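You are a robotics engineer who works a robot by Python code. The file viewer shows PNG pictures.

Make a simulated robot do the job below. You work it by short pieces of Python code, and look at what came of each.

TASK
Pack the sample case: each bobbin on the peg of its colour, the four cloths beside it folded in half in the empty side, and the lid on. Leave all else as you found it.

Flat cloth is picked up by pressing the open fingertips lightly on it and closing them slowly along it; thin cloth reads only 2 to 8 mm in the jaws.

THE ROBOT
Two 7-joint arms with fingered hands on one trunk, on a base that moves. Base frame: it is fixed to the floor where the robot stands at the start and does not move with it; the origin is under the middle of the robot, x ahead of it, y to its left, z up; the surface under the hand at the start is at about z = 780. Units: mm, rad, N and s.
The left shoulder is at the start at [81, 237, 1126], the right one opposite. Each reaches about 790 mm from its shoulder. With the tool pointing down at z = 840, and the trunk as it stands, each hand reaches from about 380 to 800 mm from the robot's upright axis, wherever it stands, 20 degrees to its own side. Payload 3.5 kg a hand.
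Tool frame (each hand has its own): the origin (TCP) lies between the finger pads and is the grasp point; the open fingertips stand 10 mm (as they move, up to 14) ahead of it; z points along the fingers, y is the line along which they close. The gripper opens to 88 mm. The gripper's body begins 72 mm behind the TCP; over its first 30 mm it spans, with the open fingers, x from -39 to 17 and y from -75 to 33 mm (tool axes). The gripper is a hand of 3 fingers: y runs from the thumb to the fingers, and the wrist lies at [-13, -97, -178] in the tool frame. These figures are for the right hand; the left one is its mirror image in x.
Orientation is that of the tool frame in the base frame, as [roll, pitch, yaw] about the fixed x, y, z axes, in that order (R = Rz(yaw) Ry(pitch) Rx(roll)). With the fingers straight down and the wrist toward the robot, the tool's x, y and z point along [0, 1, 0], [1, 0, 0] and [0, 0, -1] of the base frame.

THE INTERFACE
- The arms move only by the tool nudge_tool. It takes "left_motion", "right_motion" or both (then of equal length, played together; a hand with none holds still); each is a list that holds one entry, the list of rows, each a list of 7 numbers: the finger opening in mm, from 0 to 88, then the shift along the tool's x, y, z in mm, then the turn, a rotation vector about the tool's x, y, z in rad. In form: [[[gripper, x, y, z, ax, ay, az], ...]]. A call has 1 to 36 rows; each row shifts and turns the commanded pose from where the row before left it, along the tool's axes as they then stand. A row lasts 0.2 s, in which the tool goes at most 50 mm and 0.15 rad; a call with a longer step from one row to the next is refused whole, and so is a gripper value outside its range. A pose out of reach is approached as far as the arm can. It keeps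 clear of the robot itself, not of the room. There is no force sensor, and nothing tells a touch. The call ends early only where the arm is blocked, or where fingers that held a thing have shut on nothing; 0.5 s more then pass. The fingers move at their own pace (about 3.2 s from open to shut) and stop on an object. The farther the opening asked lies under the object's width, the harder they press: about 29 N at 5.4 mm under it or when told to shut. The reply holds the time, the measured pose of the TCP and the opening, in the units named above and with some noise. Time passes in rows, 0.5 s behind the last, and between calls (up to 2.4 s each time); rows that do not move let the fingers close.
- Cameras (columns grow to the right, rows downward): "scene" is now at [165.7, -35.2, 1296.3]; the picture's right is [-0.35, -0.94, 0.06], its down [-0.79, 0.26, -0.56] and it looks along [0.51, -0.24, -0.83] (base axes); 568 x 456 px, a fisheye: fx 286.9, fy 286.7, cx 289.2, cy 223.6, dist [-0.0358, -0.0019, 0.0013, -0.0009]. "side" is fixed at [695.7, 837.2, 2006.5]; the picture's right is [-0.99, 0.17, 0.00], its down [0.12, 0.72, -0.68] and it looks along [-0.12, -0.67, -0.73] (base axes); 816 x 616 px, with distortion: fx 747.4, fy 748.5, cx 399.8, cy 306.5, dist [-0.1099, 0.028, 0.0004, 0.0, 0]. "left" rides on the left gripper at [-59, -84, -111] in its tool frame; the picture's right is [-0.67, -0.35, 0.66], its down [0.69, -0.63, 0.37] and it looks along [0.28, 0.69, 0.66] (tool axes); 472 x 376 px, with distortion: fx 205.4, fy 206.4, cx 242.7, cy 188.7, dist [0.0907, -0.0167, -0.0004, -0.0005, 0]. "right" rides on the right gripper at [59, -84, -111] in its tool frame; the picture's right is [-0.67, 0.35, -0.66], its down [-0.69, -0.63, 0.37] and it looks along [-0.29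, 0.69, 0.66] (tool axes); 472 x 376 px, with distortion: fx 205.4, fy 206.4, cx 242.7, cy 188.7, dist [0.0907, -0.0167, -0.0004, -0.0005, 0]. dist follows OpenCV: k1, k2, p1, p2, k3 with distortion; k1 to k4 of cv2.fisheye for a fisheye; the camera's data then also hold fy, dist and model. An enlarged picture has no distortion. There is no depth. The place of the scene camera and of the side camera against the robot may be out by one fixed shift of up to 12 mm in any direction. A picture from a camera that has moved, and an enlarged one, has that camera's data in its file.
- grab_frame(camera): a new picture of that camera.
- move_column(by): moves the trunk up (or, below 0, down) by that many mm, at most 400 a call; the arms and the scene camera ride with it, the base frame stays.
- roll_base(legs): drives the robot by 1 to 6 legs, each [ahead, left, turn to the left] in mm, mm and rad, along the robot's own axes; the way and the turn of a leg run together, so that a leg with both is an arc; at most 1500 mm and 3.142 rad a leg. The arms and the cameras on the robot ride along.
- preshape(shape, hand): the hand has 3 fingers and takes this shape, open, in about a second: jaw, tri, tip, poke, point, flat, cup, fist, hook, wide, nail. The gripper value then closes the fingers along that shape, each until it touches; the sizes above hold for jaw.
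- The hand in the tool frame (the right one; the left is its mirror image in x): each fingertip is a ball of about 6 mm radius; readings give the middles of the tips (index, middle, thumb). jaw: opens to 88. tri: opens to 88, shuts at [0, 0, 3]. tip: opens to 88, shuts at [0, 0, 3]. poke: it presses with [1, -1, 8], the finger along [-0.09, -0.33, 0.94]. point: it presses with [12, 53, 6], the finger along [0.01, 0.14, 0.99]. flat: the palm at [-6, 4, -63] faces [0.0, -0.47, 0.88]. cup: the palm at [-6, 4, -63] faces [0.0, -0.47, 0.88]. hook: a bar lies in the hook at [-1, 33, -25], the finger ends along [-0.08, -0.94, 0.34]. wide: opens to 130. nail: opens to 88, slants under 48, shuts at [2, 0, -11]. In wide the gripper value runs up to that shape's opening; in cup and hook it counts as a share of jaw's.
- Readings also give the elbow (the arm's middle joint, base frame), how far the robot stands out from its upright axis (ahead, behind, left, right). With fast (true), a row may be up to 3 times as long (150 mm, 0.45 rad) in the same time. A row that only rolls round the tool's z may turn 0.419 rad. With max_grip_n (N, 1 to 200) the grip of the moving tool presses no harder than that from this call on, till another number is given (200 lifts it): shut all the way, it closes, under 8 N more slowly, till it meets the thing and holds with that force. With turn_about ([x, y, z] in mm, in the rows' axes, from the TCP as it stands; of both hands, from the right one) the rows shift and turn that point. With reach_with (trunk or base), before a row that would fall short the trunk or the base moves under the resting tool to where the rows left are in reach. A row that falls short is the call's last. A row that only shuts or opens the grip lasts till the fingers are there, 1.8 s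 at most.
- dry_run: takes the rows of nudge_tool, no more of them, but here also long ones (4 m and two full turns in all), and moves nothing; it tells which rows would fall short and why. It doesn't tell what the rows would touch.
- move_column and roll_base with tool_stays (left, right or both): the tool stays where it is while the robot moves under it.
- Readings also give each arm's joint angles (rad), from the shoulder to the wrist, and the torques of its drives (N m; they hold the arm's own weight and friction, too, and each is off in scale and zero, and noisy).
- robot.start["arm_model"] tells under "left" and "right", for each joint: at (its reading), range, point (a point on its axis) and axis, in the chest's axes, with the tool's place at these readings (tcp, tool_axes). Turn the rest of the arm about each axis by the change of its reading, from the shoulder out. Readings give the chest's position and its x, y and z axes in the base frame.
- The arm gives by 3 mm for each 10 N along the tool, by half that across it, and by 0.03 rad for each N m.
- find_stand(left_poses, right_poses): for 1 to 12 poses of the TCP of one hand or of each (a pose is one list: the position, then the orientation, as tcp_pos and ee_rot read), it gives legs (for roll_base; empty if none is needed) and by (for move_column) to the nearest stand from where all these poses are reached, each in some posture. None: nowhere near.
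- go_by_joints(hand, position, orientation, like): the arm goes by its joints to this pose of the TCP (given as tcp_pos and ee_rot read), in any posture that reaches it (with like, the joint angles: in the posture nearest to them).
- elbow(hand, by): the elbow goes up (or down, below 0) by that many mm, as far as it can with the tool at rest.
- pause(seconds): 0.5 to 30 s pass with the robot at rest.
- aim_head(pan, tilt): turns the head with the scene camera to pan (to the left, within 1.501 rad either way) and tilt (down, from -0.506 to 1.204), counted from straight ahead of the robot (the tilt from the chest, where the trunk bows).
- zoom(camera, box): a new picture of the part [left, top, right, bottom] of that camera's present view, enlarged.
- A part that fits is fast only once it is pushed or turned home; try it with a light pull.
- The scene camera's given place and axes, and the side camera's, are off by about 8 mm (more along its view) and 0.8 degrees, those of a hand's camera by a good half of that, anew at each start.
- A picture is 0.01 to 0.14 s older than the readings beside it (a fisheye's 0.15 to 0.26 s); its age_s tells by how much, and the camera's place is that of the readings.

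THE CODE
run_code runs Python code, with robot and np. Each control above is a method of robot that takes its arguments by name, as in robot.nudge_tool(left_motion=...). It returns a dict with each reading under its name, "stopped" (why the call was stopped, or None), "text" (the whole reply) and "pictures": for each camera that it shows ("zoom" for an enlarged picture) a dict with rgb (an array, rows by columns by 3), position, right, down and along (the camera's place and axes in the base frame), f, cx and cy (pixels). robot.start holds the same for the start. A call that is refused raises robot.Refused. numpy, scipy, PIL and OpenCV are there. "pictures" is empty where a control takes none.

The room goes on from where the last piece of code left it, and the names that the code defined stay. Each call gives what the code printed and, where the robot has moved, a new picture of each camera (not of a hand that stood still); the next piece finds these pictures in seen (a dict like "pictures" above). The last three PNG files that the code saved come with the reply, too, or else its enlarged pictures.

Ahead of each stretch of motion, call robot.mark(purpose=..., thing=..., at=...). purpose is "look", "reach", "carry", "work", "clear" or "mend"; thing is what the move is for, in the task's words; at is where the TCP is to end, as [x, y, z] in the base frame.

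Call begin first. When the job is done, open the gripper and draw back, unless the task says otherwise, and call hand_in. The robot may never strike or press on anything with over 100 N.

Request:
begin()

```text
The code runs in /workdir/runs/start0.
clock: 0.0
left_tcp_pos: [572.8, 58.4, 1023.9]
left_ee_rot: [-3.142, -0.002, 1.571]
left_grip_width: 87.8
left_shape: jaw
left_fingertips: [[-4.7, 49.0, 2.5], [9.5, 50.2, 3.1], [0.1, -50.4, 0.4]]
left_joint angles: [1.21, 0.183, -0.26, 1.696, 1.356, -2.705, 1.752]
left_joint torques: [13.96, 1.51, 2.08, 2.67, -0.24, 0.13, -0.1]
left_elbow: [351.0, 220.0, 990.0]
right_tcp_pos: [372.3, -318.0, 1023.1]
right_ee_rot: [-3.138, 0.0, 1.569]
right_grip_width: 87.5
right_shape: jaw
right_fingertips: [[5.3, 48.8, 1.7], [-8.5, 50.1, 2.5], [-0.4, -49.4, 1.0]]
right_joint angles: [0.55, 2.478, -0.407, 2.515, 1.709, -0.597, 1.213]
right_joint torques: [3.21, 6.02, 3.24, -3.65, -0.08, 0.02, -0.02]
right_elbow: [47.0, -437.0, 1346.0]
trunk travel left (down, up): [-201.0, 254.0]
robot x, y, heading: [1.3, -0.7, -0.001]
stands out: [640.0, 230.0, 300.0, 510.0]
chest position: [24.5, -1.2, 1122.6]
chest axes: [[0.985, 0.0002, -0.1726], [0.0, 1.0, 0.0011], [0.1726, -0.0011, 0.985]]
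head pan, tilt: [-0.363, 0.815]
at 0 s; pictures: scene, right, left, side
```

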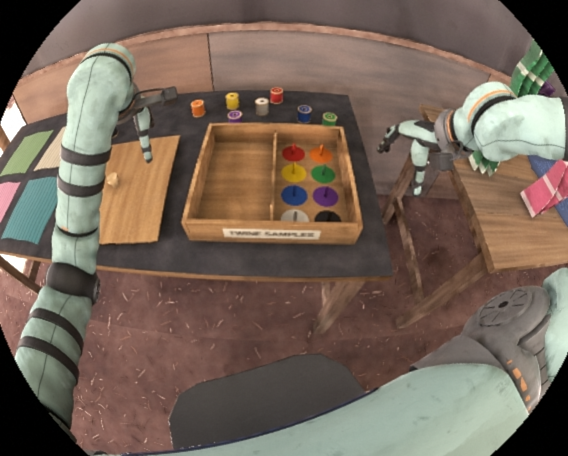

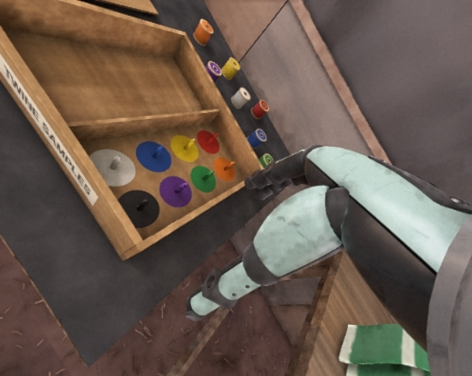

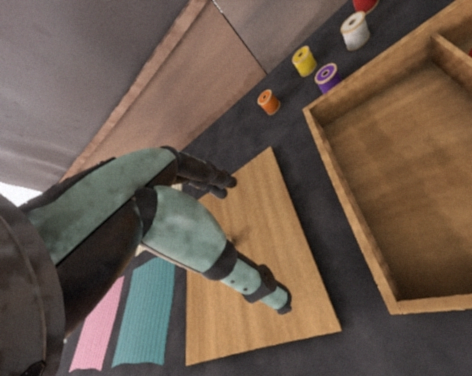

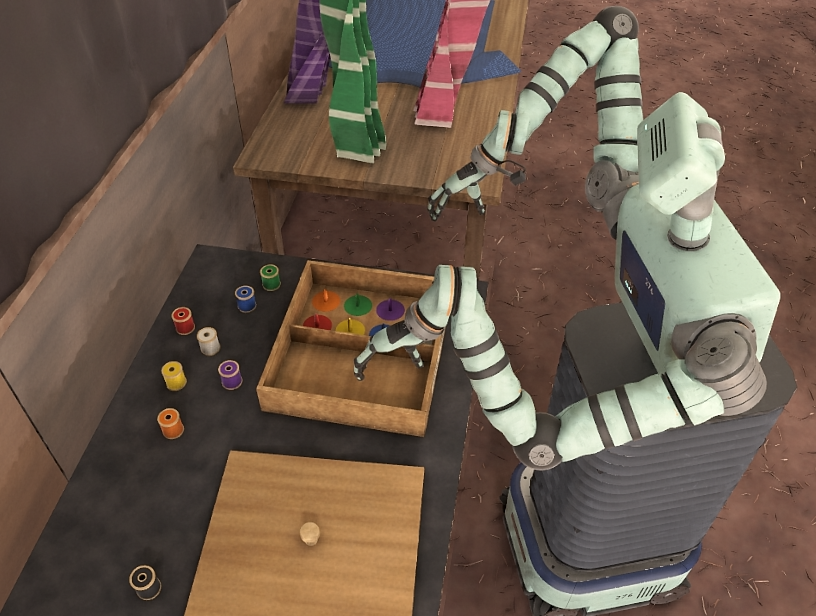

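```python
import numpy as np, cv2, json
from PIL import Image
print(robot.start.keys())
for k,v in robot.start['pictures'].items():
    print(k,{kk:(vv if kk!='rgb' else vv.shape) for kk,vv in v.items()})
print(robot.start['arm_model'])
z1=robot.zoom(camera='scene',box=[170,70,380,260])
z2=robot.zoom(camera='scene',box=[0,90,200,270])
z3=robot.zoom(camera='side',box=[110,230,460,500])
for z in (z1,z2,z3):
    print({kk:(vv if kk!='rgb' else vv.shape) for kk,vv in z['pictures']['zoom'].items()})
```

```text
dict_keys(['stopped', 'text', 'clock', 'left_tcp_pos', 'left_ee_rot', 'left_grip_width', 'left_shape', 'left_fingertips', 'left_joint angles', 'left_joint torques', 'left_elbow', 'right_tcp_pos', 'right_ee_rot', 'right_grip_width', 'right_shape', 'right_fingertips', 'right_joint angles', 'right_joint torques', 'right_elbow', 'trunk travel left (down, up)', 'robot x, y, heading', 'stands out', 'chest position', 'chest axes', 'head pan, tilt', 'pictures', 'arm_model'])
scene {'position': array([ 165.7,  -35.2, 1296.3]), 'right': array([-0.3491, -0.9352,  0.0601]), 'down': array([-0.7886,  0.2585, -0.558 ]), 'along': array([ 0.5063, -0.2422, -0.8277]), 'f': 286.9, 'cx': 289.2, 'cy': 223.6, 'fy': 286.7, 'dist': array([-0.0358, -0.0019,  0.0013, -0.0009]), 'model': 'fisheye', 'age_s': 0.185, 'rgb': (456, 568, 3)}
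right {'position': array([ 288.4, -259.5, 1134.6]), 'right': array([ 0.3503, -0.6698,  0.6548]), 'down': array([-0.6317, -0.6851, -0.3628]), 'along': array([ 0.6915, -0.2866, -0.6631]), 'f': 205.4, 'cx': 242.7, 'cy': 188.7, 'fy': 206.4, 'dist': array([ 0.0907, -0.0167, -0.0004, -0.0005,  0.    ]), 'model': 'radial', 'age_s': 0.119, 'rgb': (376, 472, 3)}
left {'position': array([ 4.8840e+02, -8.0000e-01,  1.1348e+03]), 'right': array([-0.3484, -0.6698, -0.6558]), 'down': array([-0.6304,  0.6852, -0.3649]), 'along': array([ 0.6937,  0.2863, -0.6609]), 'f': 205.4, 'cx': 242.7, 'cy': 188.7, 'fy': 206.4, 'dist': array([ 0.0907, -0.0167, -0.0004, -0.0005,  0.    ]), 'model': 'radial', 'age_s': 0.125, 'rgb': (376, 472, 3)}
side {'position': array([ 695.7,  837.2, 2006.5]), 'right': array([-0.9856,  0.1694,  0.    ]), 'down': array([ 0.1238,  0.7202, -0.6826]), 'along': array([-0.1156, -0.6728, -0.7308]), 'f': 747.4, 'cx': 399.8, 'cy': 306.5, 'fy': 748.5, 'dist': array([-0.1099,  0.028 ,  0.0004,  0.    ,  0.    ]), 'model': 'radial', 'age_s': 0.107, 'rgb': (616, 816, 3)}
{'left': {'at': [1.20899, 0.18396, -0.2597, 1.69663, 1.35664, -2.70596, 1.75301], 'range': [[-1.15192, 2.96706], [-0.40143, 2.56563], [-2.56563, 2.56563], [0.03491, 2.51327], [-2.86234, 2.86234], [-2.86234, 2.86234], [-3.00197, 3.00197]], 'point': [[36.7, 174.2, 0.6], [55.3, 237.8, 12.9], [139.3, 237.2, -20.3], [344.3, 220.9, -74.7], [389.7, 172.3, -5.5], [427.2, 73.5, 157.6], [467.5, 73.5, 120.2]], 'axis': [[0.0007, -0.9557, -0.2945], [0.3514, -0.2755, 0.8948], [-0.93, 0.0072, 0.3675], [-0.1943, -0.8583, -0.475], [-0.1929, 0.5082, -0.8394], [-0.946, 0.1567, -0.2836], [-0.7326, 0.0008, 0.6806]], 'slides': [False, False, False, False, False, False, False], 'tcp': [553.8, 60.6, -0.4], 'tool_axes': [[0.0001, 1.0,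 -0.001], [0.9845, 0.0001, 0.1755], [0.1755, -0.001, -0.9845]]}, 'right': {'at': [0.55013, 2.47819, -0.40719, 2.51554, 1.70833, -0.59778, 1.21231], 'range': [[-1.15192, 2.96706], [-0.40143, 2.56563], [-2.56563, 2.56563], [0.03491, 2.51327], [-2.86234, 2.86234], [-2.86234, 2.86234], [-3.00197, 3.00197]], 'point': [[36.6, -171.8, 1.0], [47.0, -238.3, 3.9], [19.8, -296.1, 67.8], [-16.0, -435.5, 224.5], [74.5, -410.9, 204.3], [230.2, -327.8, 122.9], [270.4, -328.0, 85.3]], 'axis': [[-0.001, -0.955, 0.2966], [-0.851, -0.1549, -0.5018], [-0.3006, -0.6398, 0.7073], [-0.0584, 0.7525, 0.656], [0.8013, 0.4272, -0.4188], [0.9184, -0.3055, 0.2514], [0.7305, -0.0032, -0.683]], 'slides': [False, False, False, False, False, False, False], 'tcp': [356.3, -315.8, -35.6], 'tool_axes': [[0.0025, 1.0, -0.002], [0.985, -0.0021, 0.1724], [0.1724, -0.0024, -0.985]]}}
{'position': array([ 165.7,  -35.2, 1296.3]), 'right': array([-0.3491, -0.9352,  0.0601]), 'down': array([-0.7886,  0.2585, -0.558 ]), 'along': array([ 0.5063, -0.2422, -0.8277]), 'f': 647.3, 'cx': 327.0, 'cy': 450.5, 'age_s': 0.185, 'rgb': (568, 568, 3)}
{'position': array([ 165.7,  -35.2, 1296.3]), 'right': array([-0.3491, -0.9352,  0.0601]), 'down': array([-0.7886,  0.2585, -0.558 ]), 'along': array([ 0.5063, -0.2422, -0.8277]), 'f': 233.6, 'cx': 500.7, 'cy': 500.7, 'age_s': 0.185, 'rgb': (568, 568, 3)}
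{'position': array([ 695.7,  837.2, 2006.5]), 'right': array([-0.9856,  0.1694,  0.    ]), 'down': array([ 0.1238,  0.7202, -0.6826]), 'along': array([-0.1156, -0.6728, -0.7308]), 'f': 1660.1, 'cx': 670.1, 'cy': 172.7, 'age_s': 0.107, 'rgb': (612, 816, 3)}
at 0 s; pictures: 002_zoom.png, 003_zoom.png, 004_zoom.png
```

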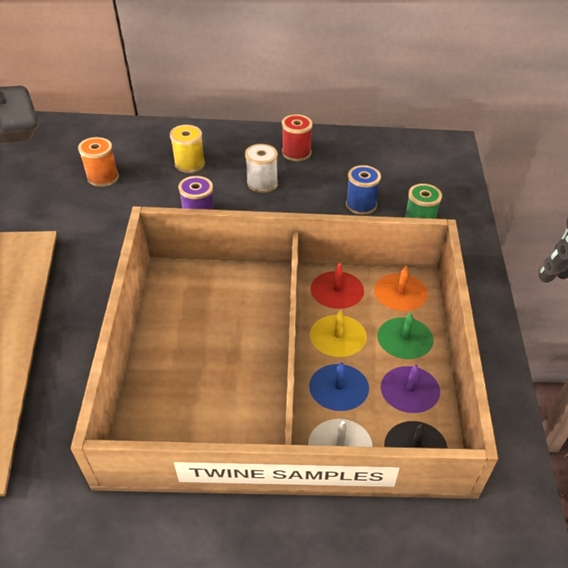

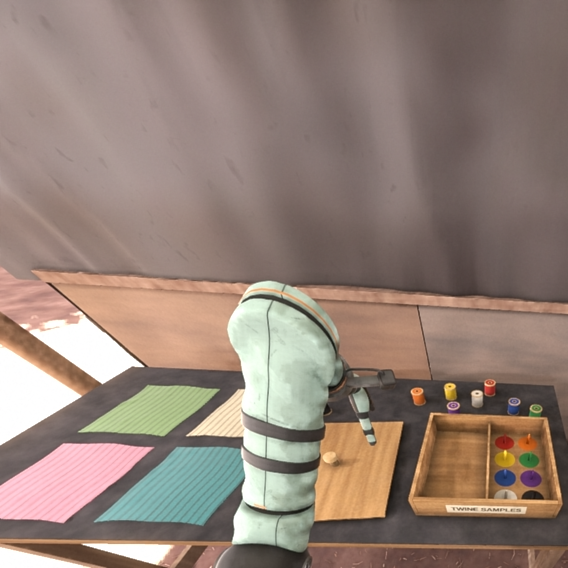

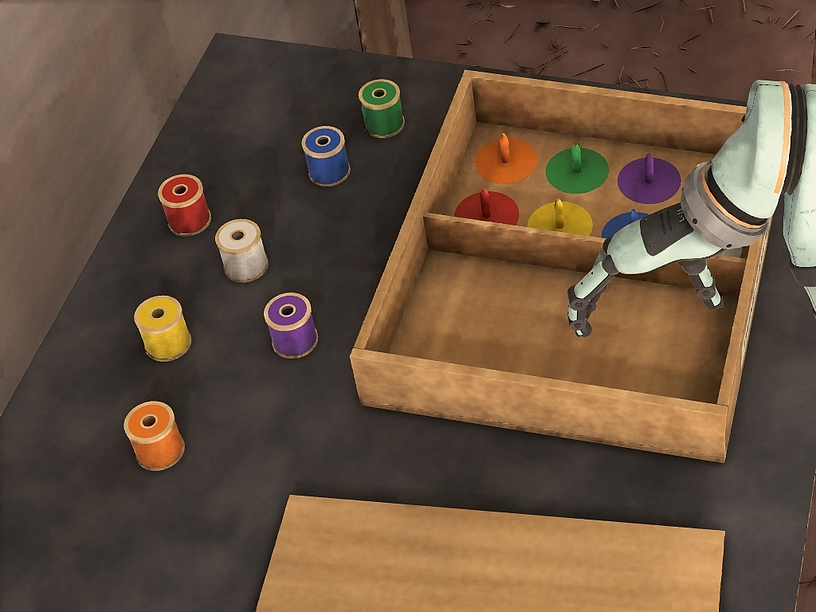

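```python
from scipy.spatial.transform import Rotation as Rot
from scipy.optimize import least_squares
np.set_printoptions(precision=1,suppress=True,linewidth=160)
def camR(c): return np.stack([c['right'],c['down'],c['along']],1)
def ray(c,u,v):
    fy=c.get('fy',c['f'])
    K=np.array([[c['f'],0,c['cx']],[0,fy,c['cy']],[0,0,1.]])
    p=np.array([[[u,v]]],float)
    if 'dist' in c and c.get('dist') is not None:
        if c['model']=='fisheye': q=cv2.fisheye.undistortPoints(p,K,np.array(c['dist'],float))[0,0]
        else: q=cv2.undistortPointsIter(p,K,np.array(c['dist'],float),None,None,(3,50,1e-9))[0,0]
    else: q=np.array([(u-c['cx'])/c['f'],(v-c['cy'])/fy])
    d=camR(c)@np.array([q[0],q[1],1.]); return np.array(c['position'],float),d/np.linalg.norm(d)
def proj(c,P):
    P=np.atleast_2d(np.array(P,float)); X=(P-c['position'])@camR(c)
    fy=c.get('fy',c['f'])
    K=np.array([[c['f'],0,c['cx']],[0,fy,c['cy']],[0,0,1.]])
    if 'dist' in c and c.get('dist') is not None:
        if c['model']=='fisheye': return cv2.fisheye.projectPoints(X[None],np.zeros(3),np.zeros(3),K,np.array(c['dist'],float))[0][0]
        return cv2.projectPoints(X,np.zeros(3),np.zeros(3),K,np.array(c['dist'],float))[0][:,0]
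    return np.stack([c['f']*X[:,0]/X[:,2]+c['cx'],fy*X[:,1]/X[:,2]+c['cy']],1)
def onz(c,u,v,z):
    o,d=ray(c,u,v); return o+d*(z-o[2])/d[2]
def tri(obs):
    A=np.zeros((3,3));b=np.zeros(3);R=[]
    for c,u,v in obs:
        o,d=ray(c,u,v);M=np.eye(3)-np.outer(d,d);A+=M;b+=M@o;R.append((o,M))
    P=np.linalg.solve(A,b); return P,[round(float(np.linalg.norm(M@(P-o))),1) for o,M in R]
def Z(cam,box): return robot.zoom(camera=cam,box=box)['pictures']['zoom']
def save(img,name): Image.fromarray(img).save(name)
S0=robot.start['pictures']
Zs=z1['pictures']['zoom'];Zs2=z2['pictures']['zoom'];Zd=z3['pictures']['zoom']
bob={'orange':((97,146),(149,421)),'yellow':((186,133),(158,313)),'purple':((196,185),(288,310)),'white':((261,152),(238,235)),'red':((297,122),(180,189)),'blue':((364,174),(323,141)),'green':((425,193),(379,93))}
for k,(a,b) in bob.items(): print(k,tri([(Zs,*a),(Zd,*b)]))
for k,a,b in [('case FL top',(133,208),(351,353)),('case FR top',(455,220),(466,71)),('case NL top',(72,450),(727,407)),('NL bot',(90,490),(724,462)),('lid corner',(56,231),(289,495)),('peg orange',(405,268),(505,133)),('peg green',(409,313),(576,144)),('peg purple',(415,366),(649,154)),('peg red',(339,264),(485,189)),('tablecorner',(474,131),(216,34))]:
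    print(k,tri([(Zs,*a),(Zd,*b)]))
a=Z('right',[0,0,300,300]); b=Z('left',[230,0,472,330]); c=Z('side',[100,430,460,616])
```

```text
orange (array([1003.9,  -59.6,  803. ]), [2.9, 2.9])
yellow (array([ 999.2, -176. ,  806.9]), [2.1, 2.1])
purple (array([ 881.9, -159.7,  807.8]), [3.0, 3.0])
white (array([ 926.9, -257.3,  809.8]), [2.4, 2.4])
red (array([ 982.8, -326.3,  810.2]), [1.8, 1.8])
blue (array([ 843. , -367.7,  812.1]), [2.6, 2.6])
green (array([ 783.8, -425.8,  813.6]), [2.4, 2.4])
case FL top (array([823.2, -77.3, 833.8]), [0.7, 0.7])
case FR top (array([ 692.7, -414.6,  841.1]), [2.7, 2.7])
case NL top (array([510.9,  34.8, 836.8]), [3.1, 3.1])
NL bot (array([514.7,  38.6, 762.3]), [5.9, 5.9])
lid corner (array([890. ,  15.6, 771.1]), [3.0, 3.0])
peg orange (array([ 661.8, -343.4,  815.6]), [1.7, 1.7])
peg green (array([ 593.9, -316.4,  816.6]), [2.7, 2.7])
peg purple (array([ 524.5, -291.1,  816.2]), [3.1, 3.1])
peg red (array([ 689.3, -273.9,  814. ]), [3.1, 3.1])
tablecorner (array([ 960.3, -599.6,  769.1]), [3.7, 3.7])
at 0 s; pictures: 005_zoom.png, 006_zoom.png, 007_zoom.png
```

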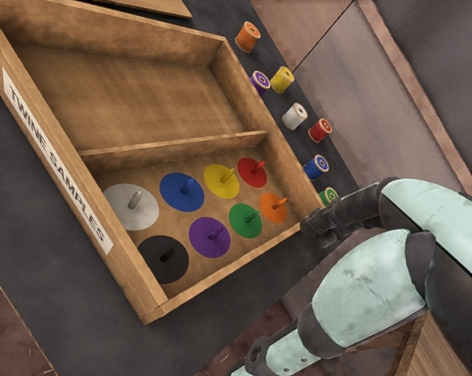

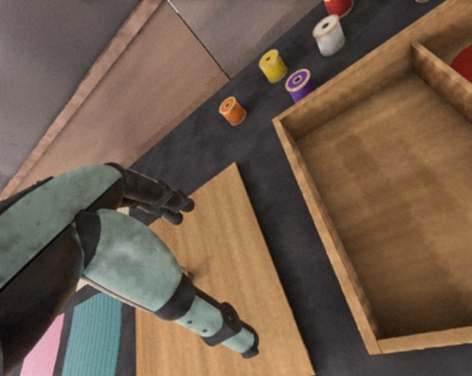

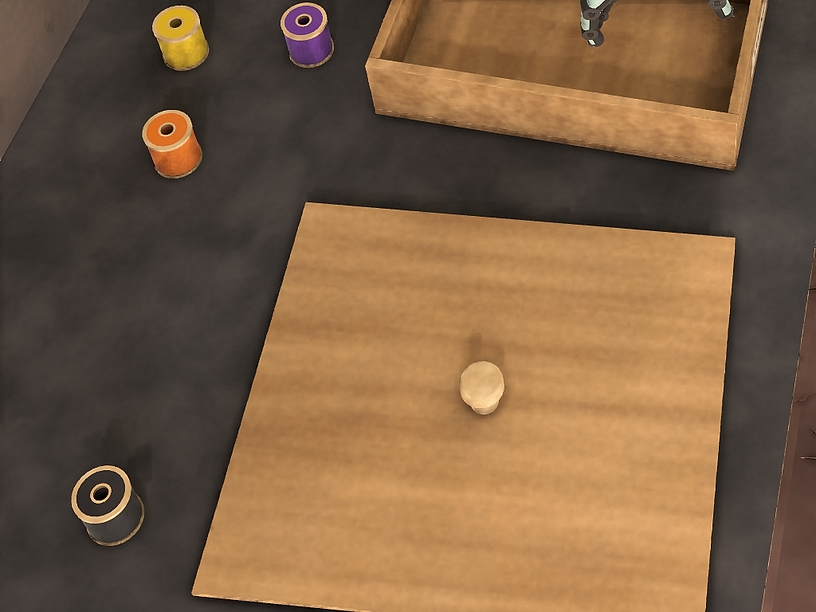

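```python
robot.mark(purpose='look',thing='cloths',at=[573,58,1024])
r=robot.aim_head(pan=0.6,tilt=0.7)
print(r['text'])
S1=r['pictures']
print(S1.keys())
Zc=Z('scene',[60,60,400,330])
```

```text
clock: 1.6
left_tcp_pos: [572.6, 58.0, 1024.1]
left_ee_rot: [-3.142, -0.002, 1.571]
left_grip_width: 87.8
left_shape: jaw
left_fingertips: [[-4.7, 49.0, 2.5], [9.5, 50.2, 3.1], [0.1, -50.4, 0.4]]
left_joint angles: [1.21, 0.182, -0.26, 1.695, 1.36, -2.71, 1.756]
left_joint torques: [14.01, 1.19, 2.32, 2.6, -0.23, 0.09, -0.14]
left_elbow: [351.0, 219.0, 989.9]
right_tcp_pos: [371.7, -318.2, 1023.3]
right_ee_rot: [-3.138, 0.0, 1.569]
right_grip_width: 87.8
right_shape: jaw
right_fingertips: [[5.3, 48.8, 1.7], [-8.5, 50.1, 2.5], [-0.4, -49.4, 1.0]]
right_joint angles: [0.555, 2.48, -0.412, 2.517, 1.714, -0.597, 1.206]
right_joint torques: [3.13, 5.97, 3.16, -3.61, -0.1, 0.02, -0.02]
right_elbow: [47.0, -437.0, 1346.0]
trunk travel left (down, up): [-201.0, 254.0]
robot x, y, heading: [1.3, -0.7, -0.001]
stands out: [640.0, 230.0, 300.0, 510.0]
chest position: [24.5, -1.2, 1122.6]
chest axes: [[0.985, 0.0002, -0.1726], [0.0, 1.0, 0.0011], [0.1726, -0.0011, 0.985]]
head pan, tilt: [0.599, 0.7]
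dict_keys([])
at 2 s; pictures: scene, side, 009_zoom.png
```

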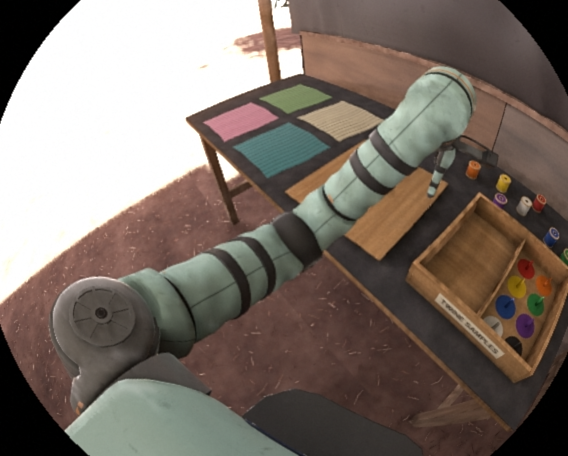

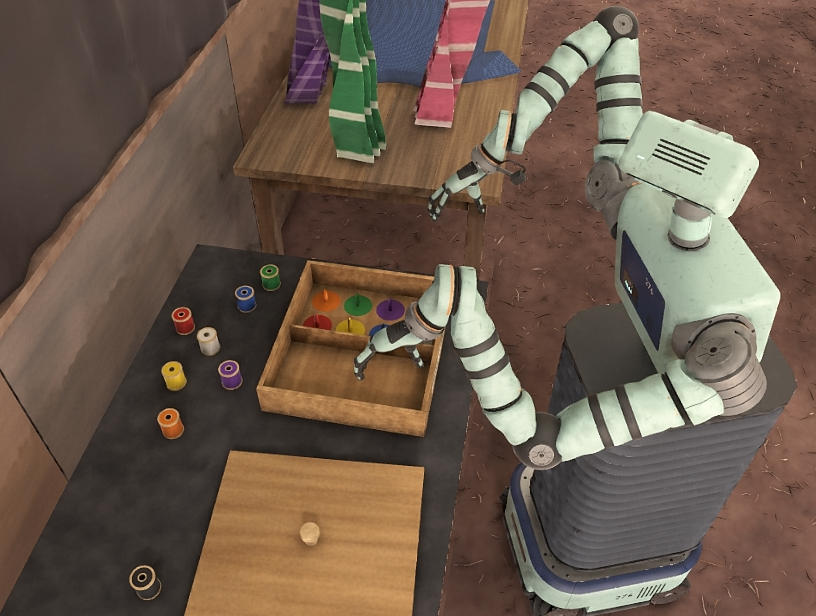

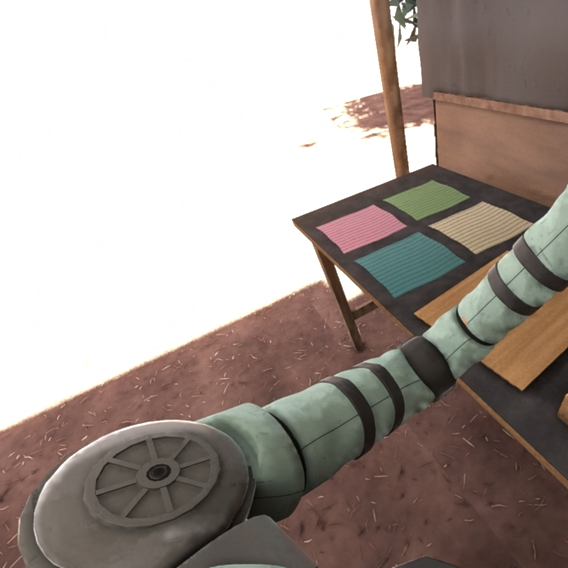

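```python
S1=dict(seen)
Zc=Z('scene',[180,60,400,200])
Zl=Z('scene',[270,130,470,280])
Zk=Z('scene',[400,150,568,390])
for z in (Zc,Zl,Zk): print({kk:(vv if kk!='rgb' else vv.shape) for kk,vv in z.items()})
```

```text
{'position': array([ 163. ,   56.2, 1308.5]), 'right': array([ 0.6, -0.8, -0.1]), 'down': array([-0.7, -0.4, -0.7]), 'along': array([ 0.5,  0.4, -0.7]), 'f': 604.8, 'cx': 281.4, 'cy': 520.3, 'age_s': 0.191, 'rgb': (568, 568, 3)}
{'position': array([ 163. ,   56.2, 1308.5]), 'right': array([ 0.6, -0.8, -0.1]), 'down': array([-0.7, -0.4, -0.7]), 'along': array([ 0.5,  0.4, -0.7]), 'f': 665.1, 'cx': 46.1, 'cy': 340.2, 'age_s': 0.191, 'rgb': (568, 568, 3)}
{'position': array([ 163. ,   56.2, 1308.5]), 'right': array([ 0.6, -0.8, -0.1]), 'down': array([-0.7, -0.4, -0.7]), 'along': array([ 0.5,  0.4, -0.7]), 'f': 219.5, 'cx': 97.2, 'cy': 97.2, 'age_s': 0.191, 'rgb': (568, 568, 3)}
at 2 s; pictures: 011_zoom.png, 012_zoom.png, 013_zoom.png
```

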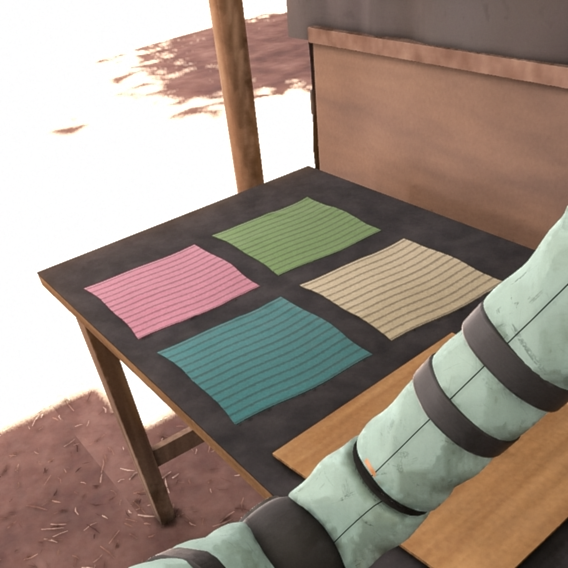

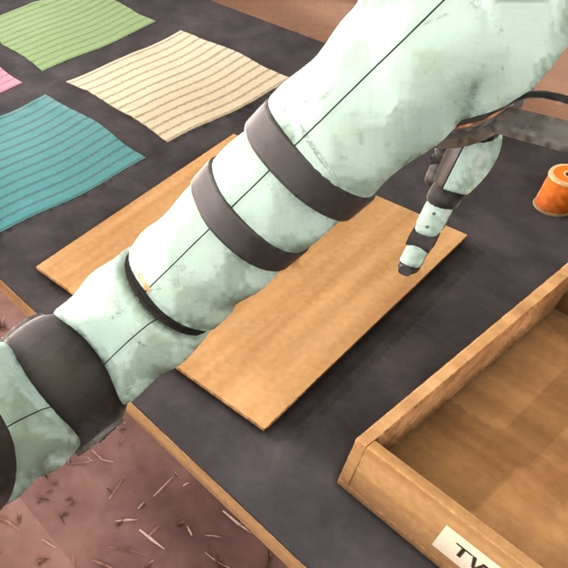

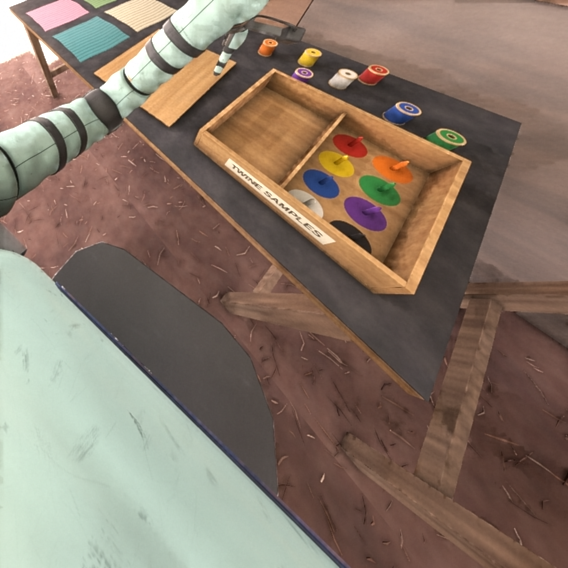

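```python
zt=775
def T2(P,yaw=np.radians(-20.5)):
    c,s=np.cos(yaw),np.sin(yaw);P=np.array(P);return np.array([c*P[0]+s*P[1],-s*P[0]+c*P[1]]+list(P[2:]))
cl={'pink':[(85,289),(195,245),(259,286),(139,338)],'green':[(212,236),(307,198),(380,230),(278,275)],'teal':[(158,353),(280,297),(372,353),(237,423)],'beige':[(300,285),(405,239),(500,281),(390,340)]}
for k,v in cl.items():
    P=[onz(Zc,*p,zt) for p in v]; print(k,[T2(p)[:2] for p in P],[round(np.linalg.norm(P[i]-P[(i+1)%4])) for i in range(4)])
print('table',[T2(onz(Zc,*p,zt)) for p in [(38,272),(308,167),(270,495)]],T2(onz(Zk,427,398,zt)),T2(onz(Zk,521,123,zt)))
print('lid',[T2(onz(Zl,*p,zt+10)) for p in [(37,267),(264,429),(466,235),(235,135)]])
print('black',T2(onz(c,100,493,815)),onz(c,100,493,815),'knob',T2(onz(c,482,385,820)))
for p in [(823.2,-77.3),(692.7,-414.6),(510.9,34.8),(1003.9,-59.6),(999.2,-176),(881.9,-159.7),(926.9,-257.3),(982.8,-326.3),(843,-367.7),(783.8,-425.8),(661.8,-343.4),(689.3,-273.9),(524.5,-291.1)]: print(T2(p))
A=Z('side',[410,170,520,250]);B=Z('side',[335,320,445,400]);C=Z('scene',[400,130,490,220])
```

```text
pink [array([ 426.5, 1263.6]), array([ 675.5, 1265.6]), array([ 671.4, 1022.7]), array([ 424.9, 1024.7])] [249, 243, 247, 239]
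green [array([ 722.7, 1275.2]), array([ 975.7, 1277.9]), array([ 973. , 1032.6]), array([ 720.3, 1031.2])] [253, 245, 253, 244]
teal [array([427.5, 959.6]), array([675.3, 961.8]), array([675.7, 717.8]), array([427.4, 718.7])] [248, 244, 248, 241]
beige [array([726.2, 970.4]), array([978. , 966.3]), array([973.9, 729.4]), array([719.4, 725.2])] [252, 237, 254, 245]
table [array([ 383.5, 1409.3,  775. ]), array([1093.7, 1429.3,  775. ]), array([382.2, 572.5, 775. ])] [ 392.8 -206.7  775. ] [1101.2 -208.1  775. ]
lid [array([423.2, 622.2, 785. ]), array([453.2, 302.6, 785. ]), array([818.2, 340.1, 785. ]), array([787.8, 659.6, 785. ])]
black [873.2 618.9 815. ] [1034.7  273.9  815. ] knob [617.7 486.5 820. ]
[798.1 215.9]
[ 794.  -145.8]
[466.4 211.5]
[961.2 295.7]
[997.6 185.1]
[882.  159.3]
[958.3  83.6]
[1034.8   38.5]
[918.4 -49.2]
[ 883.3 -124.3]
[740.2 -89.9]
[741.6 -15.2]
[593.2 -89. ]
at 2 s; pictures: 014_zoom.png, 015_zoom.png, 016_zoom.png
```

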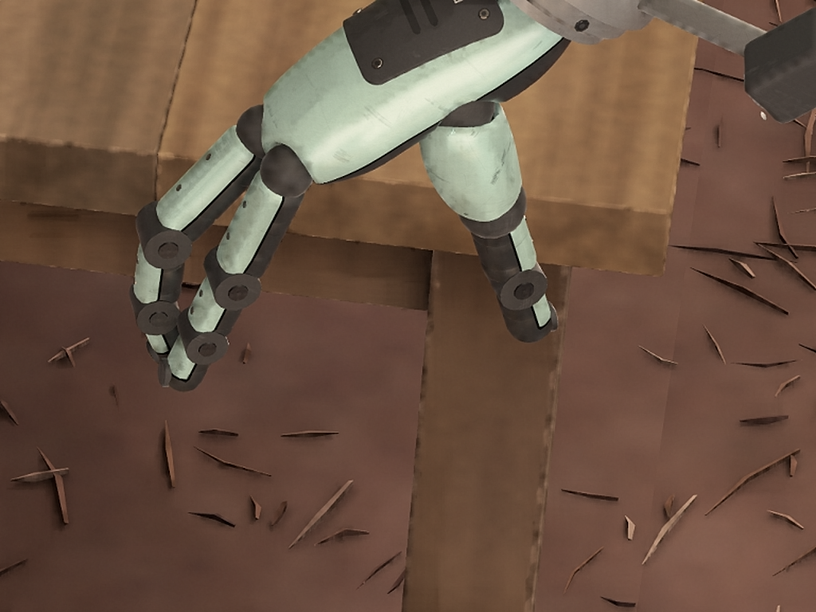

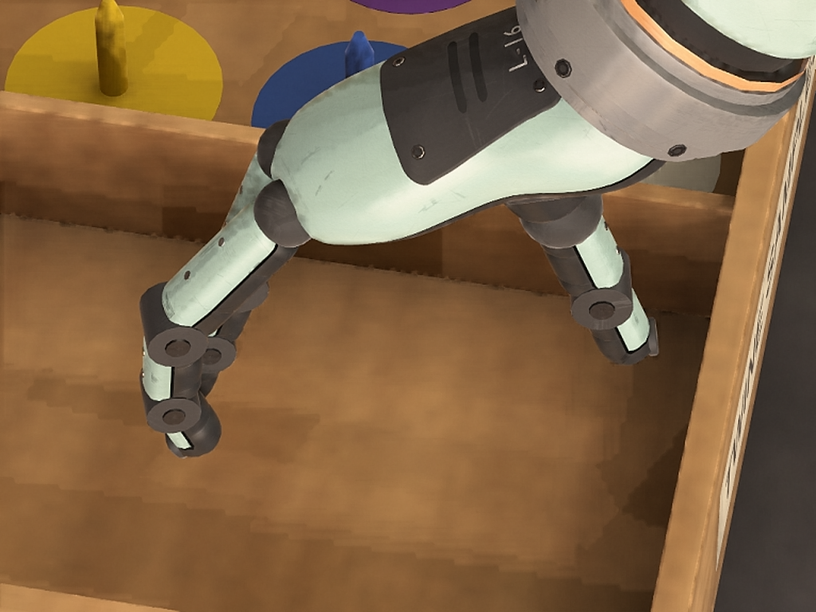

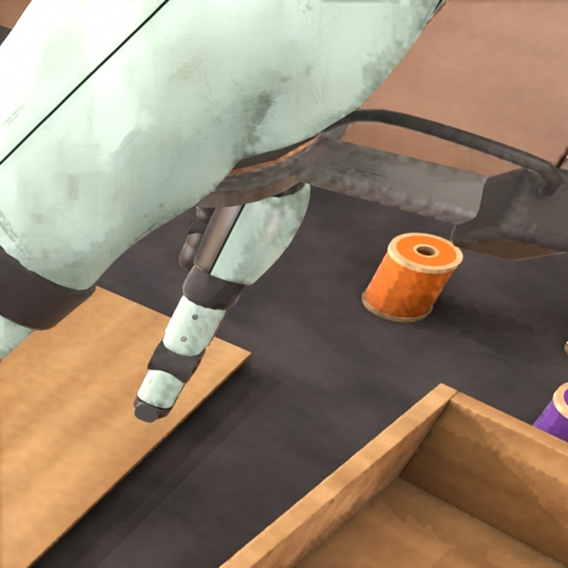

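```python
A2=Z('side',[110,545,190,605]);B2=Z('side',[295,275,415,345]);C2=Z('right',[90,120,250,240])
for z in (A2,B2,C2): print(z['f'],z['cx'],z['cy'])
```

```text
7000.6 2813.0 -2274.1
5069.4 712.7 282.2
630.9 449.5 214.0
at 2 s; pictures: 017_zoom.png, 018_zoom.png, 019_zoom.png
```

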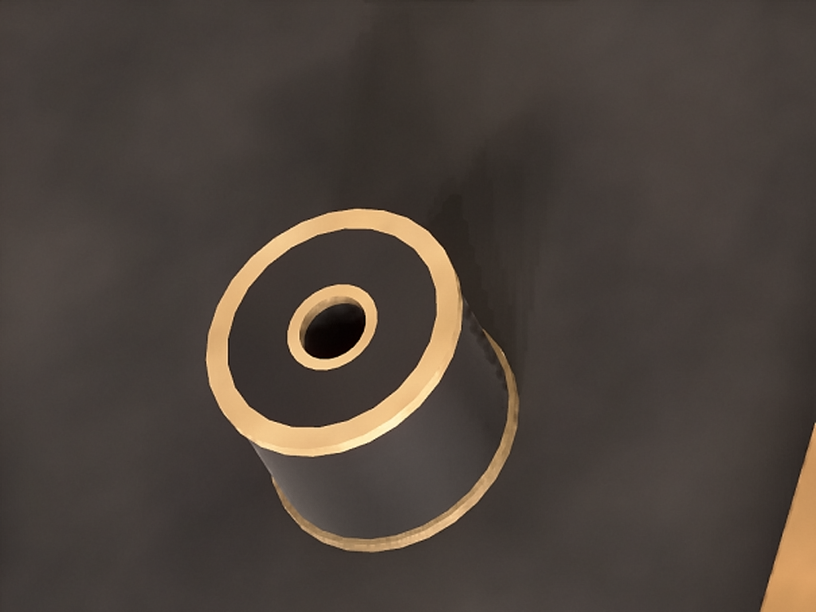

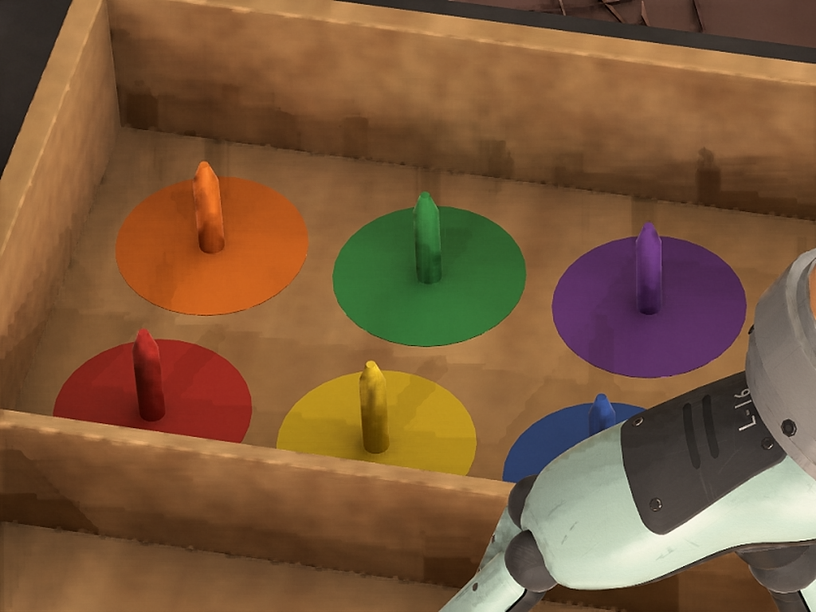

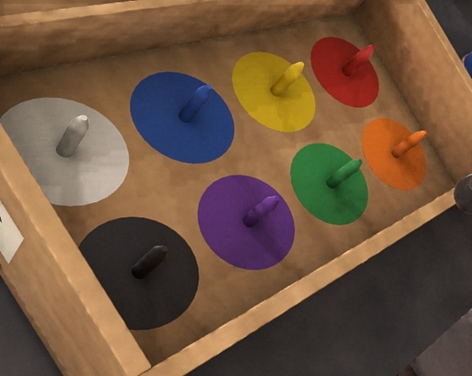

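```python
def rect(c,ctr,z,half=40,res=0.2,yaw=0):
    n=int(2*half/res)+1; g=np.linspace(-half,half,n)
    X,Y=np.meshgrid(-g,-g,indexing='ij')   # row: x decreasing; col: y decreasing
    cs,sn=np.cos(yaw),np.sin(yaw)
    P=np.stack([ctr[0]+cs*X-sn*Y,ctr[1]+sn*X+cs*Y,np.full_like(X,z)],-1).reshape(-1,3)
    uv=proj(c,P).reshape(n,n,2).astype(np.float32)
    return cv2.remap(c['rgb'],uv[...,0],uv[...,1],cv2.INTER_LINEAR)
P=onz(A2,333,327,815);print(P)
im1=rect(A2,P,815,30,0.1)
Pg=onz(B2,429,275,785)
im2=rect(B2,Pg,785,45,0.15)
save(np.hstack([im1,im2]),'r.png')
```

```text
[1034.1  274.1  815. ]
at 2 s; pictures: r.png
```

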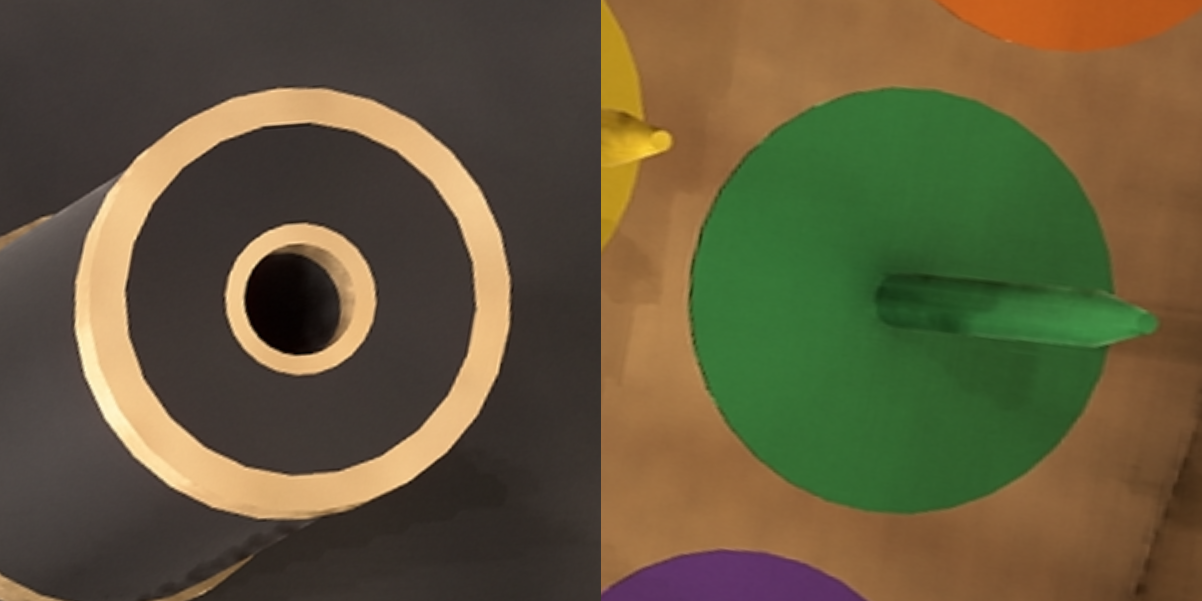

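```python
from scipy.ndimage import map_coordinates, gaussian_filter
from scipy.optimize import minimize
SZ={'scene':(568,456),'side':(816,616),'left':(472,376),'right':(472,376)}
def full(cam): return robot.grab_frame(camera=cam)['pictures'][cam]
def zoomat(cam,cf,P,rad,minw=None):
    g=np.array([[rad*np.cos(a),rad*np.sin(a),0] for a in np.linspace(0,6.28,12)])+P
    if ((np.array(P)-cf['position'])@cf['along'])<20: return None
    uv=proj(cf,g);W,H=SZ[cam];ce=proj(cf,P)[0]
    if not(3<ce[0]<W-3 and 3<ce[1]<H-3): return None
    w=max(np.ptp(uv[:,0]),np.ptp(uv[:,1])*W/H,W/6.)/2+2;h=w*H/W
    box=[max(0,ce[0]-w),max(0,ce[1]-h),min(W,ce[0]+w),min(H,ce[1]+h)]
    return Z(cam,[int(round(x)) for x in box])
def circfit(c,P,radii,search=10,res=0.25,scales=(0.97,1,1.03),wts=None):
    half=max(radii)*1.08+search+3
    im=rect(c,P,P[2],half,res).astype(np.float32);n=im.shape[0]
    im=cv2.GaussianBlur(im,(0,0),0.35/res)
    gx=cv2.Sobel(im,cv2.CV_32F,0,1,ksize=3);gy=cv2.Sobel(im,cv2.CV_32F,1,0,ksize=3)
    ang=np.linspace(0,2*np.pi,72,endpoint=False);ca,sa=np.cos(ang),np.sin(ang)
    def score(p):
        s=0
        for r in radii:
            rr=(p[0]+r*p[2]*ca)/res+(n-1)/2;cc=(p[1]+r*p[2]*sa)/res+(n-1)/2
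            mx=cc.astype(np.float32)[None];my=rr.astype(np.float32)[None]
            g=cv2.remap(gx,mx,my,cv2.INTER_LINEAR)[0]*ca[:,None]+cv2.remap(gy,mx,my,cv2.INTER_LINEAR)[0]*sa[:,None]
            s+=np.mean(np.sqrt(np.linalg.norm(g,axis=1)))
        return s
    best=max(((score((a,b,s)),a,b,s) for a in np.arange(-search,search+.1,0.8) for b in np.arange(-search,search+.1,0.8) for s in scales))
    x0=np.array(best[1:]);o=minimize(lambda p:-score(p),x0,method='Nelder-Mead',options={'initial_simplex':np.vstack([x0,x0+np.diag([.5,.5,.01])]),'xatol':1e-3,'fatol':1e-4})
    Q=np.array([P[0]-o.x[0],P[1]-o.x[1],P[2]])
    vis=im.astype(np.uint8).copy()
    for r in radii: cv2.circle(vis,(int(round((o.x[1]/res+(n-1)/2)*8)),int(round((o.x[0]/res+(n-1)/2)*8))),int(r*o.x[2]/res*8),(0,255,255),1,cv2.LINE_AA,3)
    return Q,o.x[2],-o.fun,cv2.resize(vis,(130,130),interpolation=cv2.INTER_AREA)
def B2T(u,v,z,yaw=np.radians(-20.5)):
    c,s=np.cos(yaw),np.sin(yaw);return np.array([c*u-s*v,s*u+c*v,z])
est={'b_'+k:tri([(Zs,*a),(Zd,*b)])[0] for k,(a,b) in bob.items()}
est['b_black']=np.array([1034,274,810.])
for k in est: est[k][2]=812
order=[('red','orange'),('yellow','green'),('blue','purple'),('white','black')]
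for i,(l,rr) in enumerate(order):
    est['d_'+l]=B2T(741-73.5*i,-15,782);est['d_'+rr]=B2T(741-73.5*i,-89,782)
def strip(c): return {k:v for k,v in c.items() if k!='rgb'}
def montage(tiles,name,nc=8):
    T=[]
    for lab,t in tiles:
        t=t.copy();cv2.putText(t,lab,(2,12),0,0.4,(255,255,255),1);T.append(t)
    while len(T)%nc: T.append(np.zeros_like(T[0]))
    save(np.vstack([np.hstack(T[i:i+nc]) for i in range(0,len(T),nc)]),name)
cands=[];tiles=[]
def detect(cam,name,cimg,P,search=14):
    radii=[7.5,17.5] if name[0]=='b' else [32]
    Q,s,sc,vis=circfit(cimg,P,radii,search)
    uv=proj(cimg,Q)[0]
    return dict(cam=cam,c=strip(cimg),name=name,uv=uv,s=s,sc=sc,Q=Q),vis
for cam in ['side','scene','left','right']:
    cf=full(cam)
    for name,P in est.items():
        z=zoomat(cam,cf,P,50)
        if z is None: continue
        o,vis=detect(cam,name,z,P);cands.append(o);tiles.append((f'{len(cands)-1} {cam[:2]} {name}',vis))
for name,P in est.items():
    if name=='b_black': continue
    o,vis=detect('scene',name,Zs,P);cands.append(o);tiles.append((f'{len(cands)-1} s0 {name}',vis))
montage(tiles,'m.png',10)
for i,o in enumerate(cands): print(i,o['cam'],o['name'],o['Q'],round(o['s'],3),round(o['sc'],1))
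```

```text
0 side b_orange [1000.4  -49.5  812. ] 0.999 26.1
1 side b_yellow [ 997.3 -168.8  812. ] 1.0 20.0
2 side b_purple [ 880.7 -152.3  812. ] 0.998 33.9
3 side b_white [ 926.  -251.9  812. ] 0.999 24.3
4 side b_red [ 981.7 -321.3  812. ] 0.998 32.3
5 side b_blue [ 842.4 -365.   812. ] 0.997 35.5
6 side b_green [ 783.5 -424.3  812. ] 0.995 31.9
7 side b_black [1035.1  272.7  812. ] 1.003 42.9
8 side d_red [ 690.1 -264.3  782. ] 1.0 7.1
9 side d_orange [ 663.6 -335.3  782. ] 1.0 7.9
10 side d_yellow [ 620.6 -238.3  782. ] 1.001 6.6
11 side d_green [ 594.  -309.3  782. ] 0.998 12.1
12 side d_blue [ 551.3 -212.7  782. ] 0.995 7.5
13 side d_purple [ 524.6 -283.3  782. ] 0.998 11.9
14 side d_white [ 491.8 -206.6  782. ] 0.971 7.1
15 side d_black [ 448.2 -278.1  782. ] 0.965 4.9
16 scene b_orange [1009.9  -43.   812. ] 1.078 17.1
17 scene b_yellow [1007.7 -161.8  812. ] 1.078 15.6
18 scene b_purple [ 890.5 -144.1  812. ] 1.078 20.1
19 scene b_white [ 934.2 -243.2  812. ] 0.992 18.3
20 scene b_red [ 990.4 -312.4  812. ] 0.996 25.5
21 scene b_blue [ 850.6 -355.5  812. ] 0.991 30.5
22 scene b_black [1020.4  258.7  812. ] 1.031 4.7
23 scene d_red [ 692.1 -257.6  782. ] 0.981 9.0
24 scene d_orange [ 666.4 -327.7  782. ] 0.979 7.0
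25 scene d_yellow [ 623.6 -232.3  782. ] 0.98 7.8
26 scene d_green [ 597.3 -301.8  782. ] 0.979 10.5
27 scene d_blue [ 554.7 -206.5  782. ] 0.976 11.1
28 scene d_purple [ 528.9 -275.9  782. ] 0.975 8.9
29 scene d_white [ 486.7 -181.3  782. ] 0.975 8.2
30 scene d_black [ 461.2 -250.8  782. ] 0.96 7.1
31 left b_orange [1018.3  -47.4  812. ] 1.042 21.2
32 left b_yellow [1015.6 -173.3  812. ] 0.959 15.3
33 left b_purple [ 893.2 -155.2  812. ] 1.037 29.7
34 left b_white [ 940.7 -258.7  812. ] 1.042 21.0
35 left b_black [1021.2  288.3  812. ] 0.952 8.7
36 left d_black [ 442.4 -279.6  782. ] 1.03 0.0
37 right b_orange [996.1 -48.6 812. ] 0.917 12.1
38 right b_yellow [1004.9 -162.8  812. ] 0.997 15.6
39 right b_purple [ 885.6 -146.9  812. ] 1.016 28.1
40 right b_white [ 933.1 -249.   812. ] 1.019 19.4
41 right b_red [ 990.3 -319.6  812. ] 1.016 25.6
42 right b_blue [ 849.9 -366.6  812. ] 1.018 27.9
43 right b_green [ 790.8 -428.6  812. ] 1.014 23.6
44 right d_red [ 684.8 -270.7  782. ] 1.01 9.8
45 right d_orange [ 658.7 -343.3  782. ] 1.013 7.6
46 right d_yellow [ 614.8 -245.1  782. ] 1.01 9.4
47 right d_green [ 588.5 -317.6  782. ] 1.011 11.8
48 right d_blue [ 544.2 -219.4  782. ] 1.011 13.2
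49 right d_purple [ 518. -292.  782.] 1.013 12.6
50 right d_white [ 473.7 -193.7  782. ] 1.014 10.3
51 right d_black [ 447.4 -266.3  782. ] 1.014 11.5
52 scene b_orange [994.1 -58.3 812. ] 0.971 16.8
53 scene b_yellow [ 995.5 -173.9  812. ] 1.056 14.5
54 scene b_purple [ 878.2 -159.8  812. ] 0.982 21.7
55 scene b_white [ 925.4 -258.2  812. ] 0.974 15.9
56 scene b_red [ 982.4 -326.7  812. ] 0.973 18.9
57 scene b_blue [ 844.8 -370.5  812. ] 0.988 21.0
58 scene b_green [ 788. -430.  812.] 0.988 20.1
59 scene d_red [ 687.5 -275.2  782. ] 0.973 7.4
60 scene d_orange [ 662.5 -345.1  782. ] 0.978 5.3
61 scene d_yellow [ 619.4 -250.2  782. ] 0.977 7.0
62 scene d_green [ 594.1 -319.8  782. ] 0.971 8.7
63 scene d_blue [ 551. -225.  782.] 0.969 10.0
64 scene d_purple [ 526.  -294.7  782. ] 0.972 9.5
65 scene d_white [ 483.3 -200.2  782. ] 0.972 7.8
66 scene d_black [ 458.2 -269.7  782. ] 0.966 7.7
at 2 s; pictures: m.png
```

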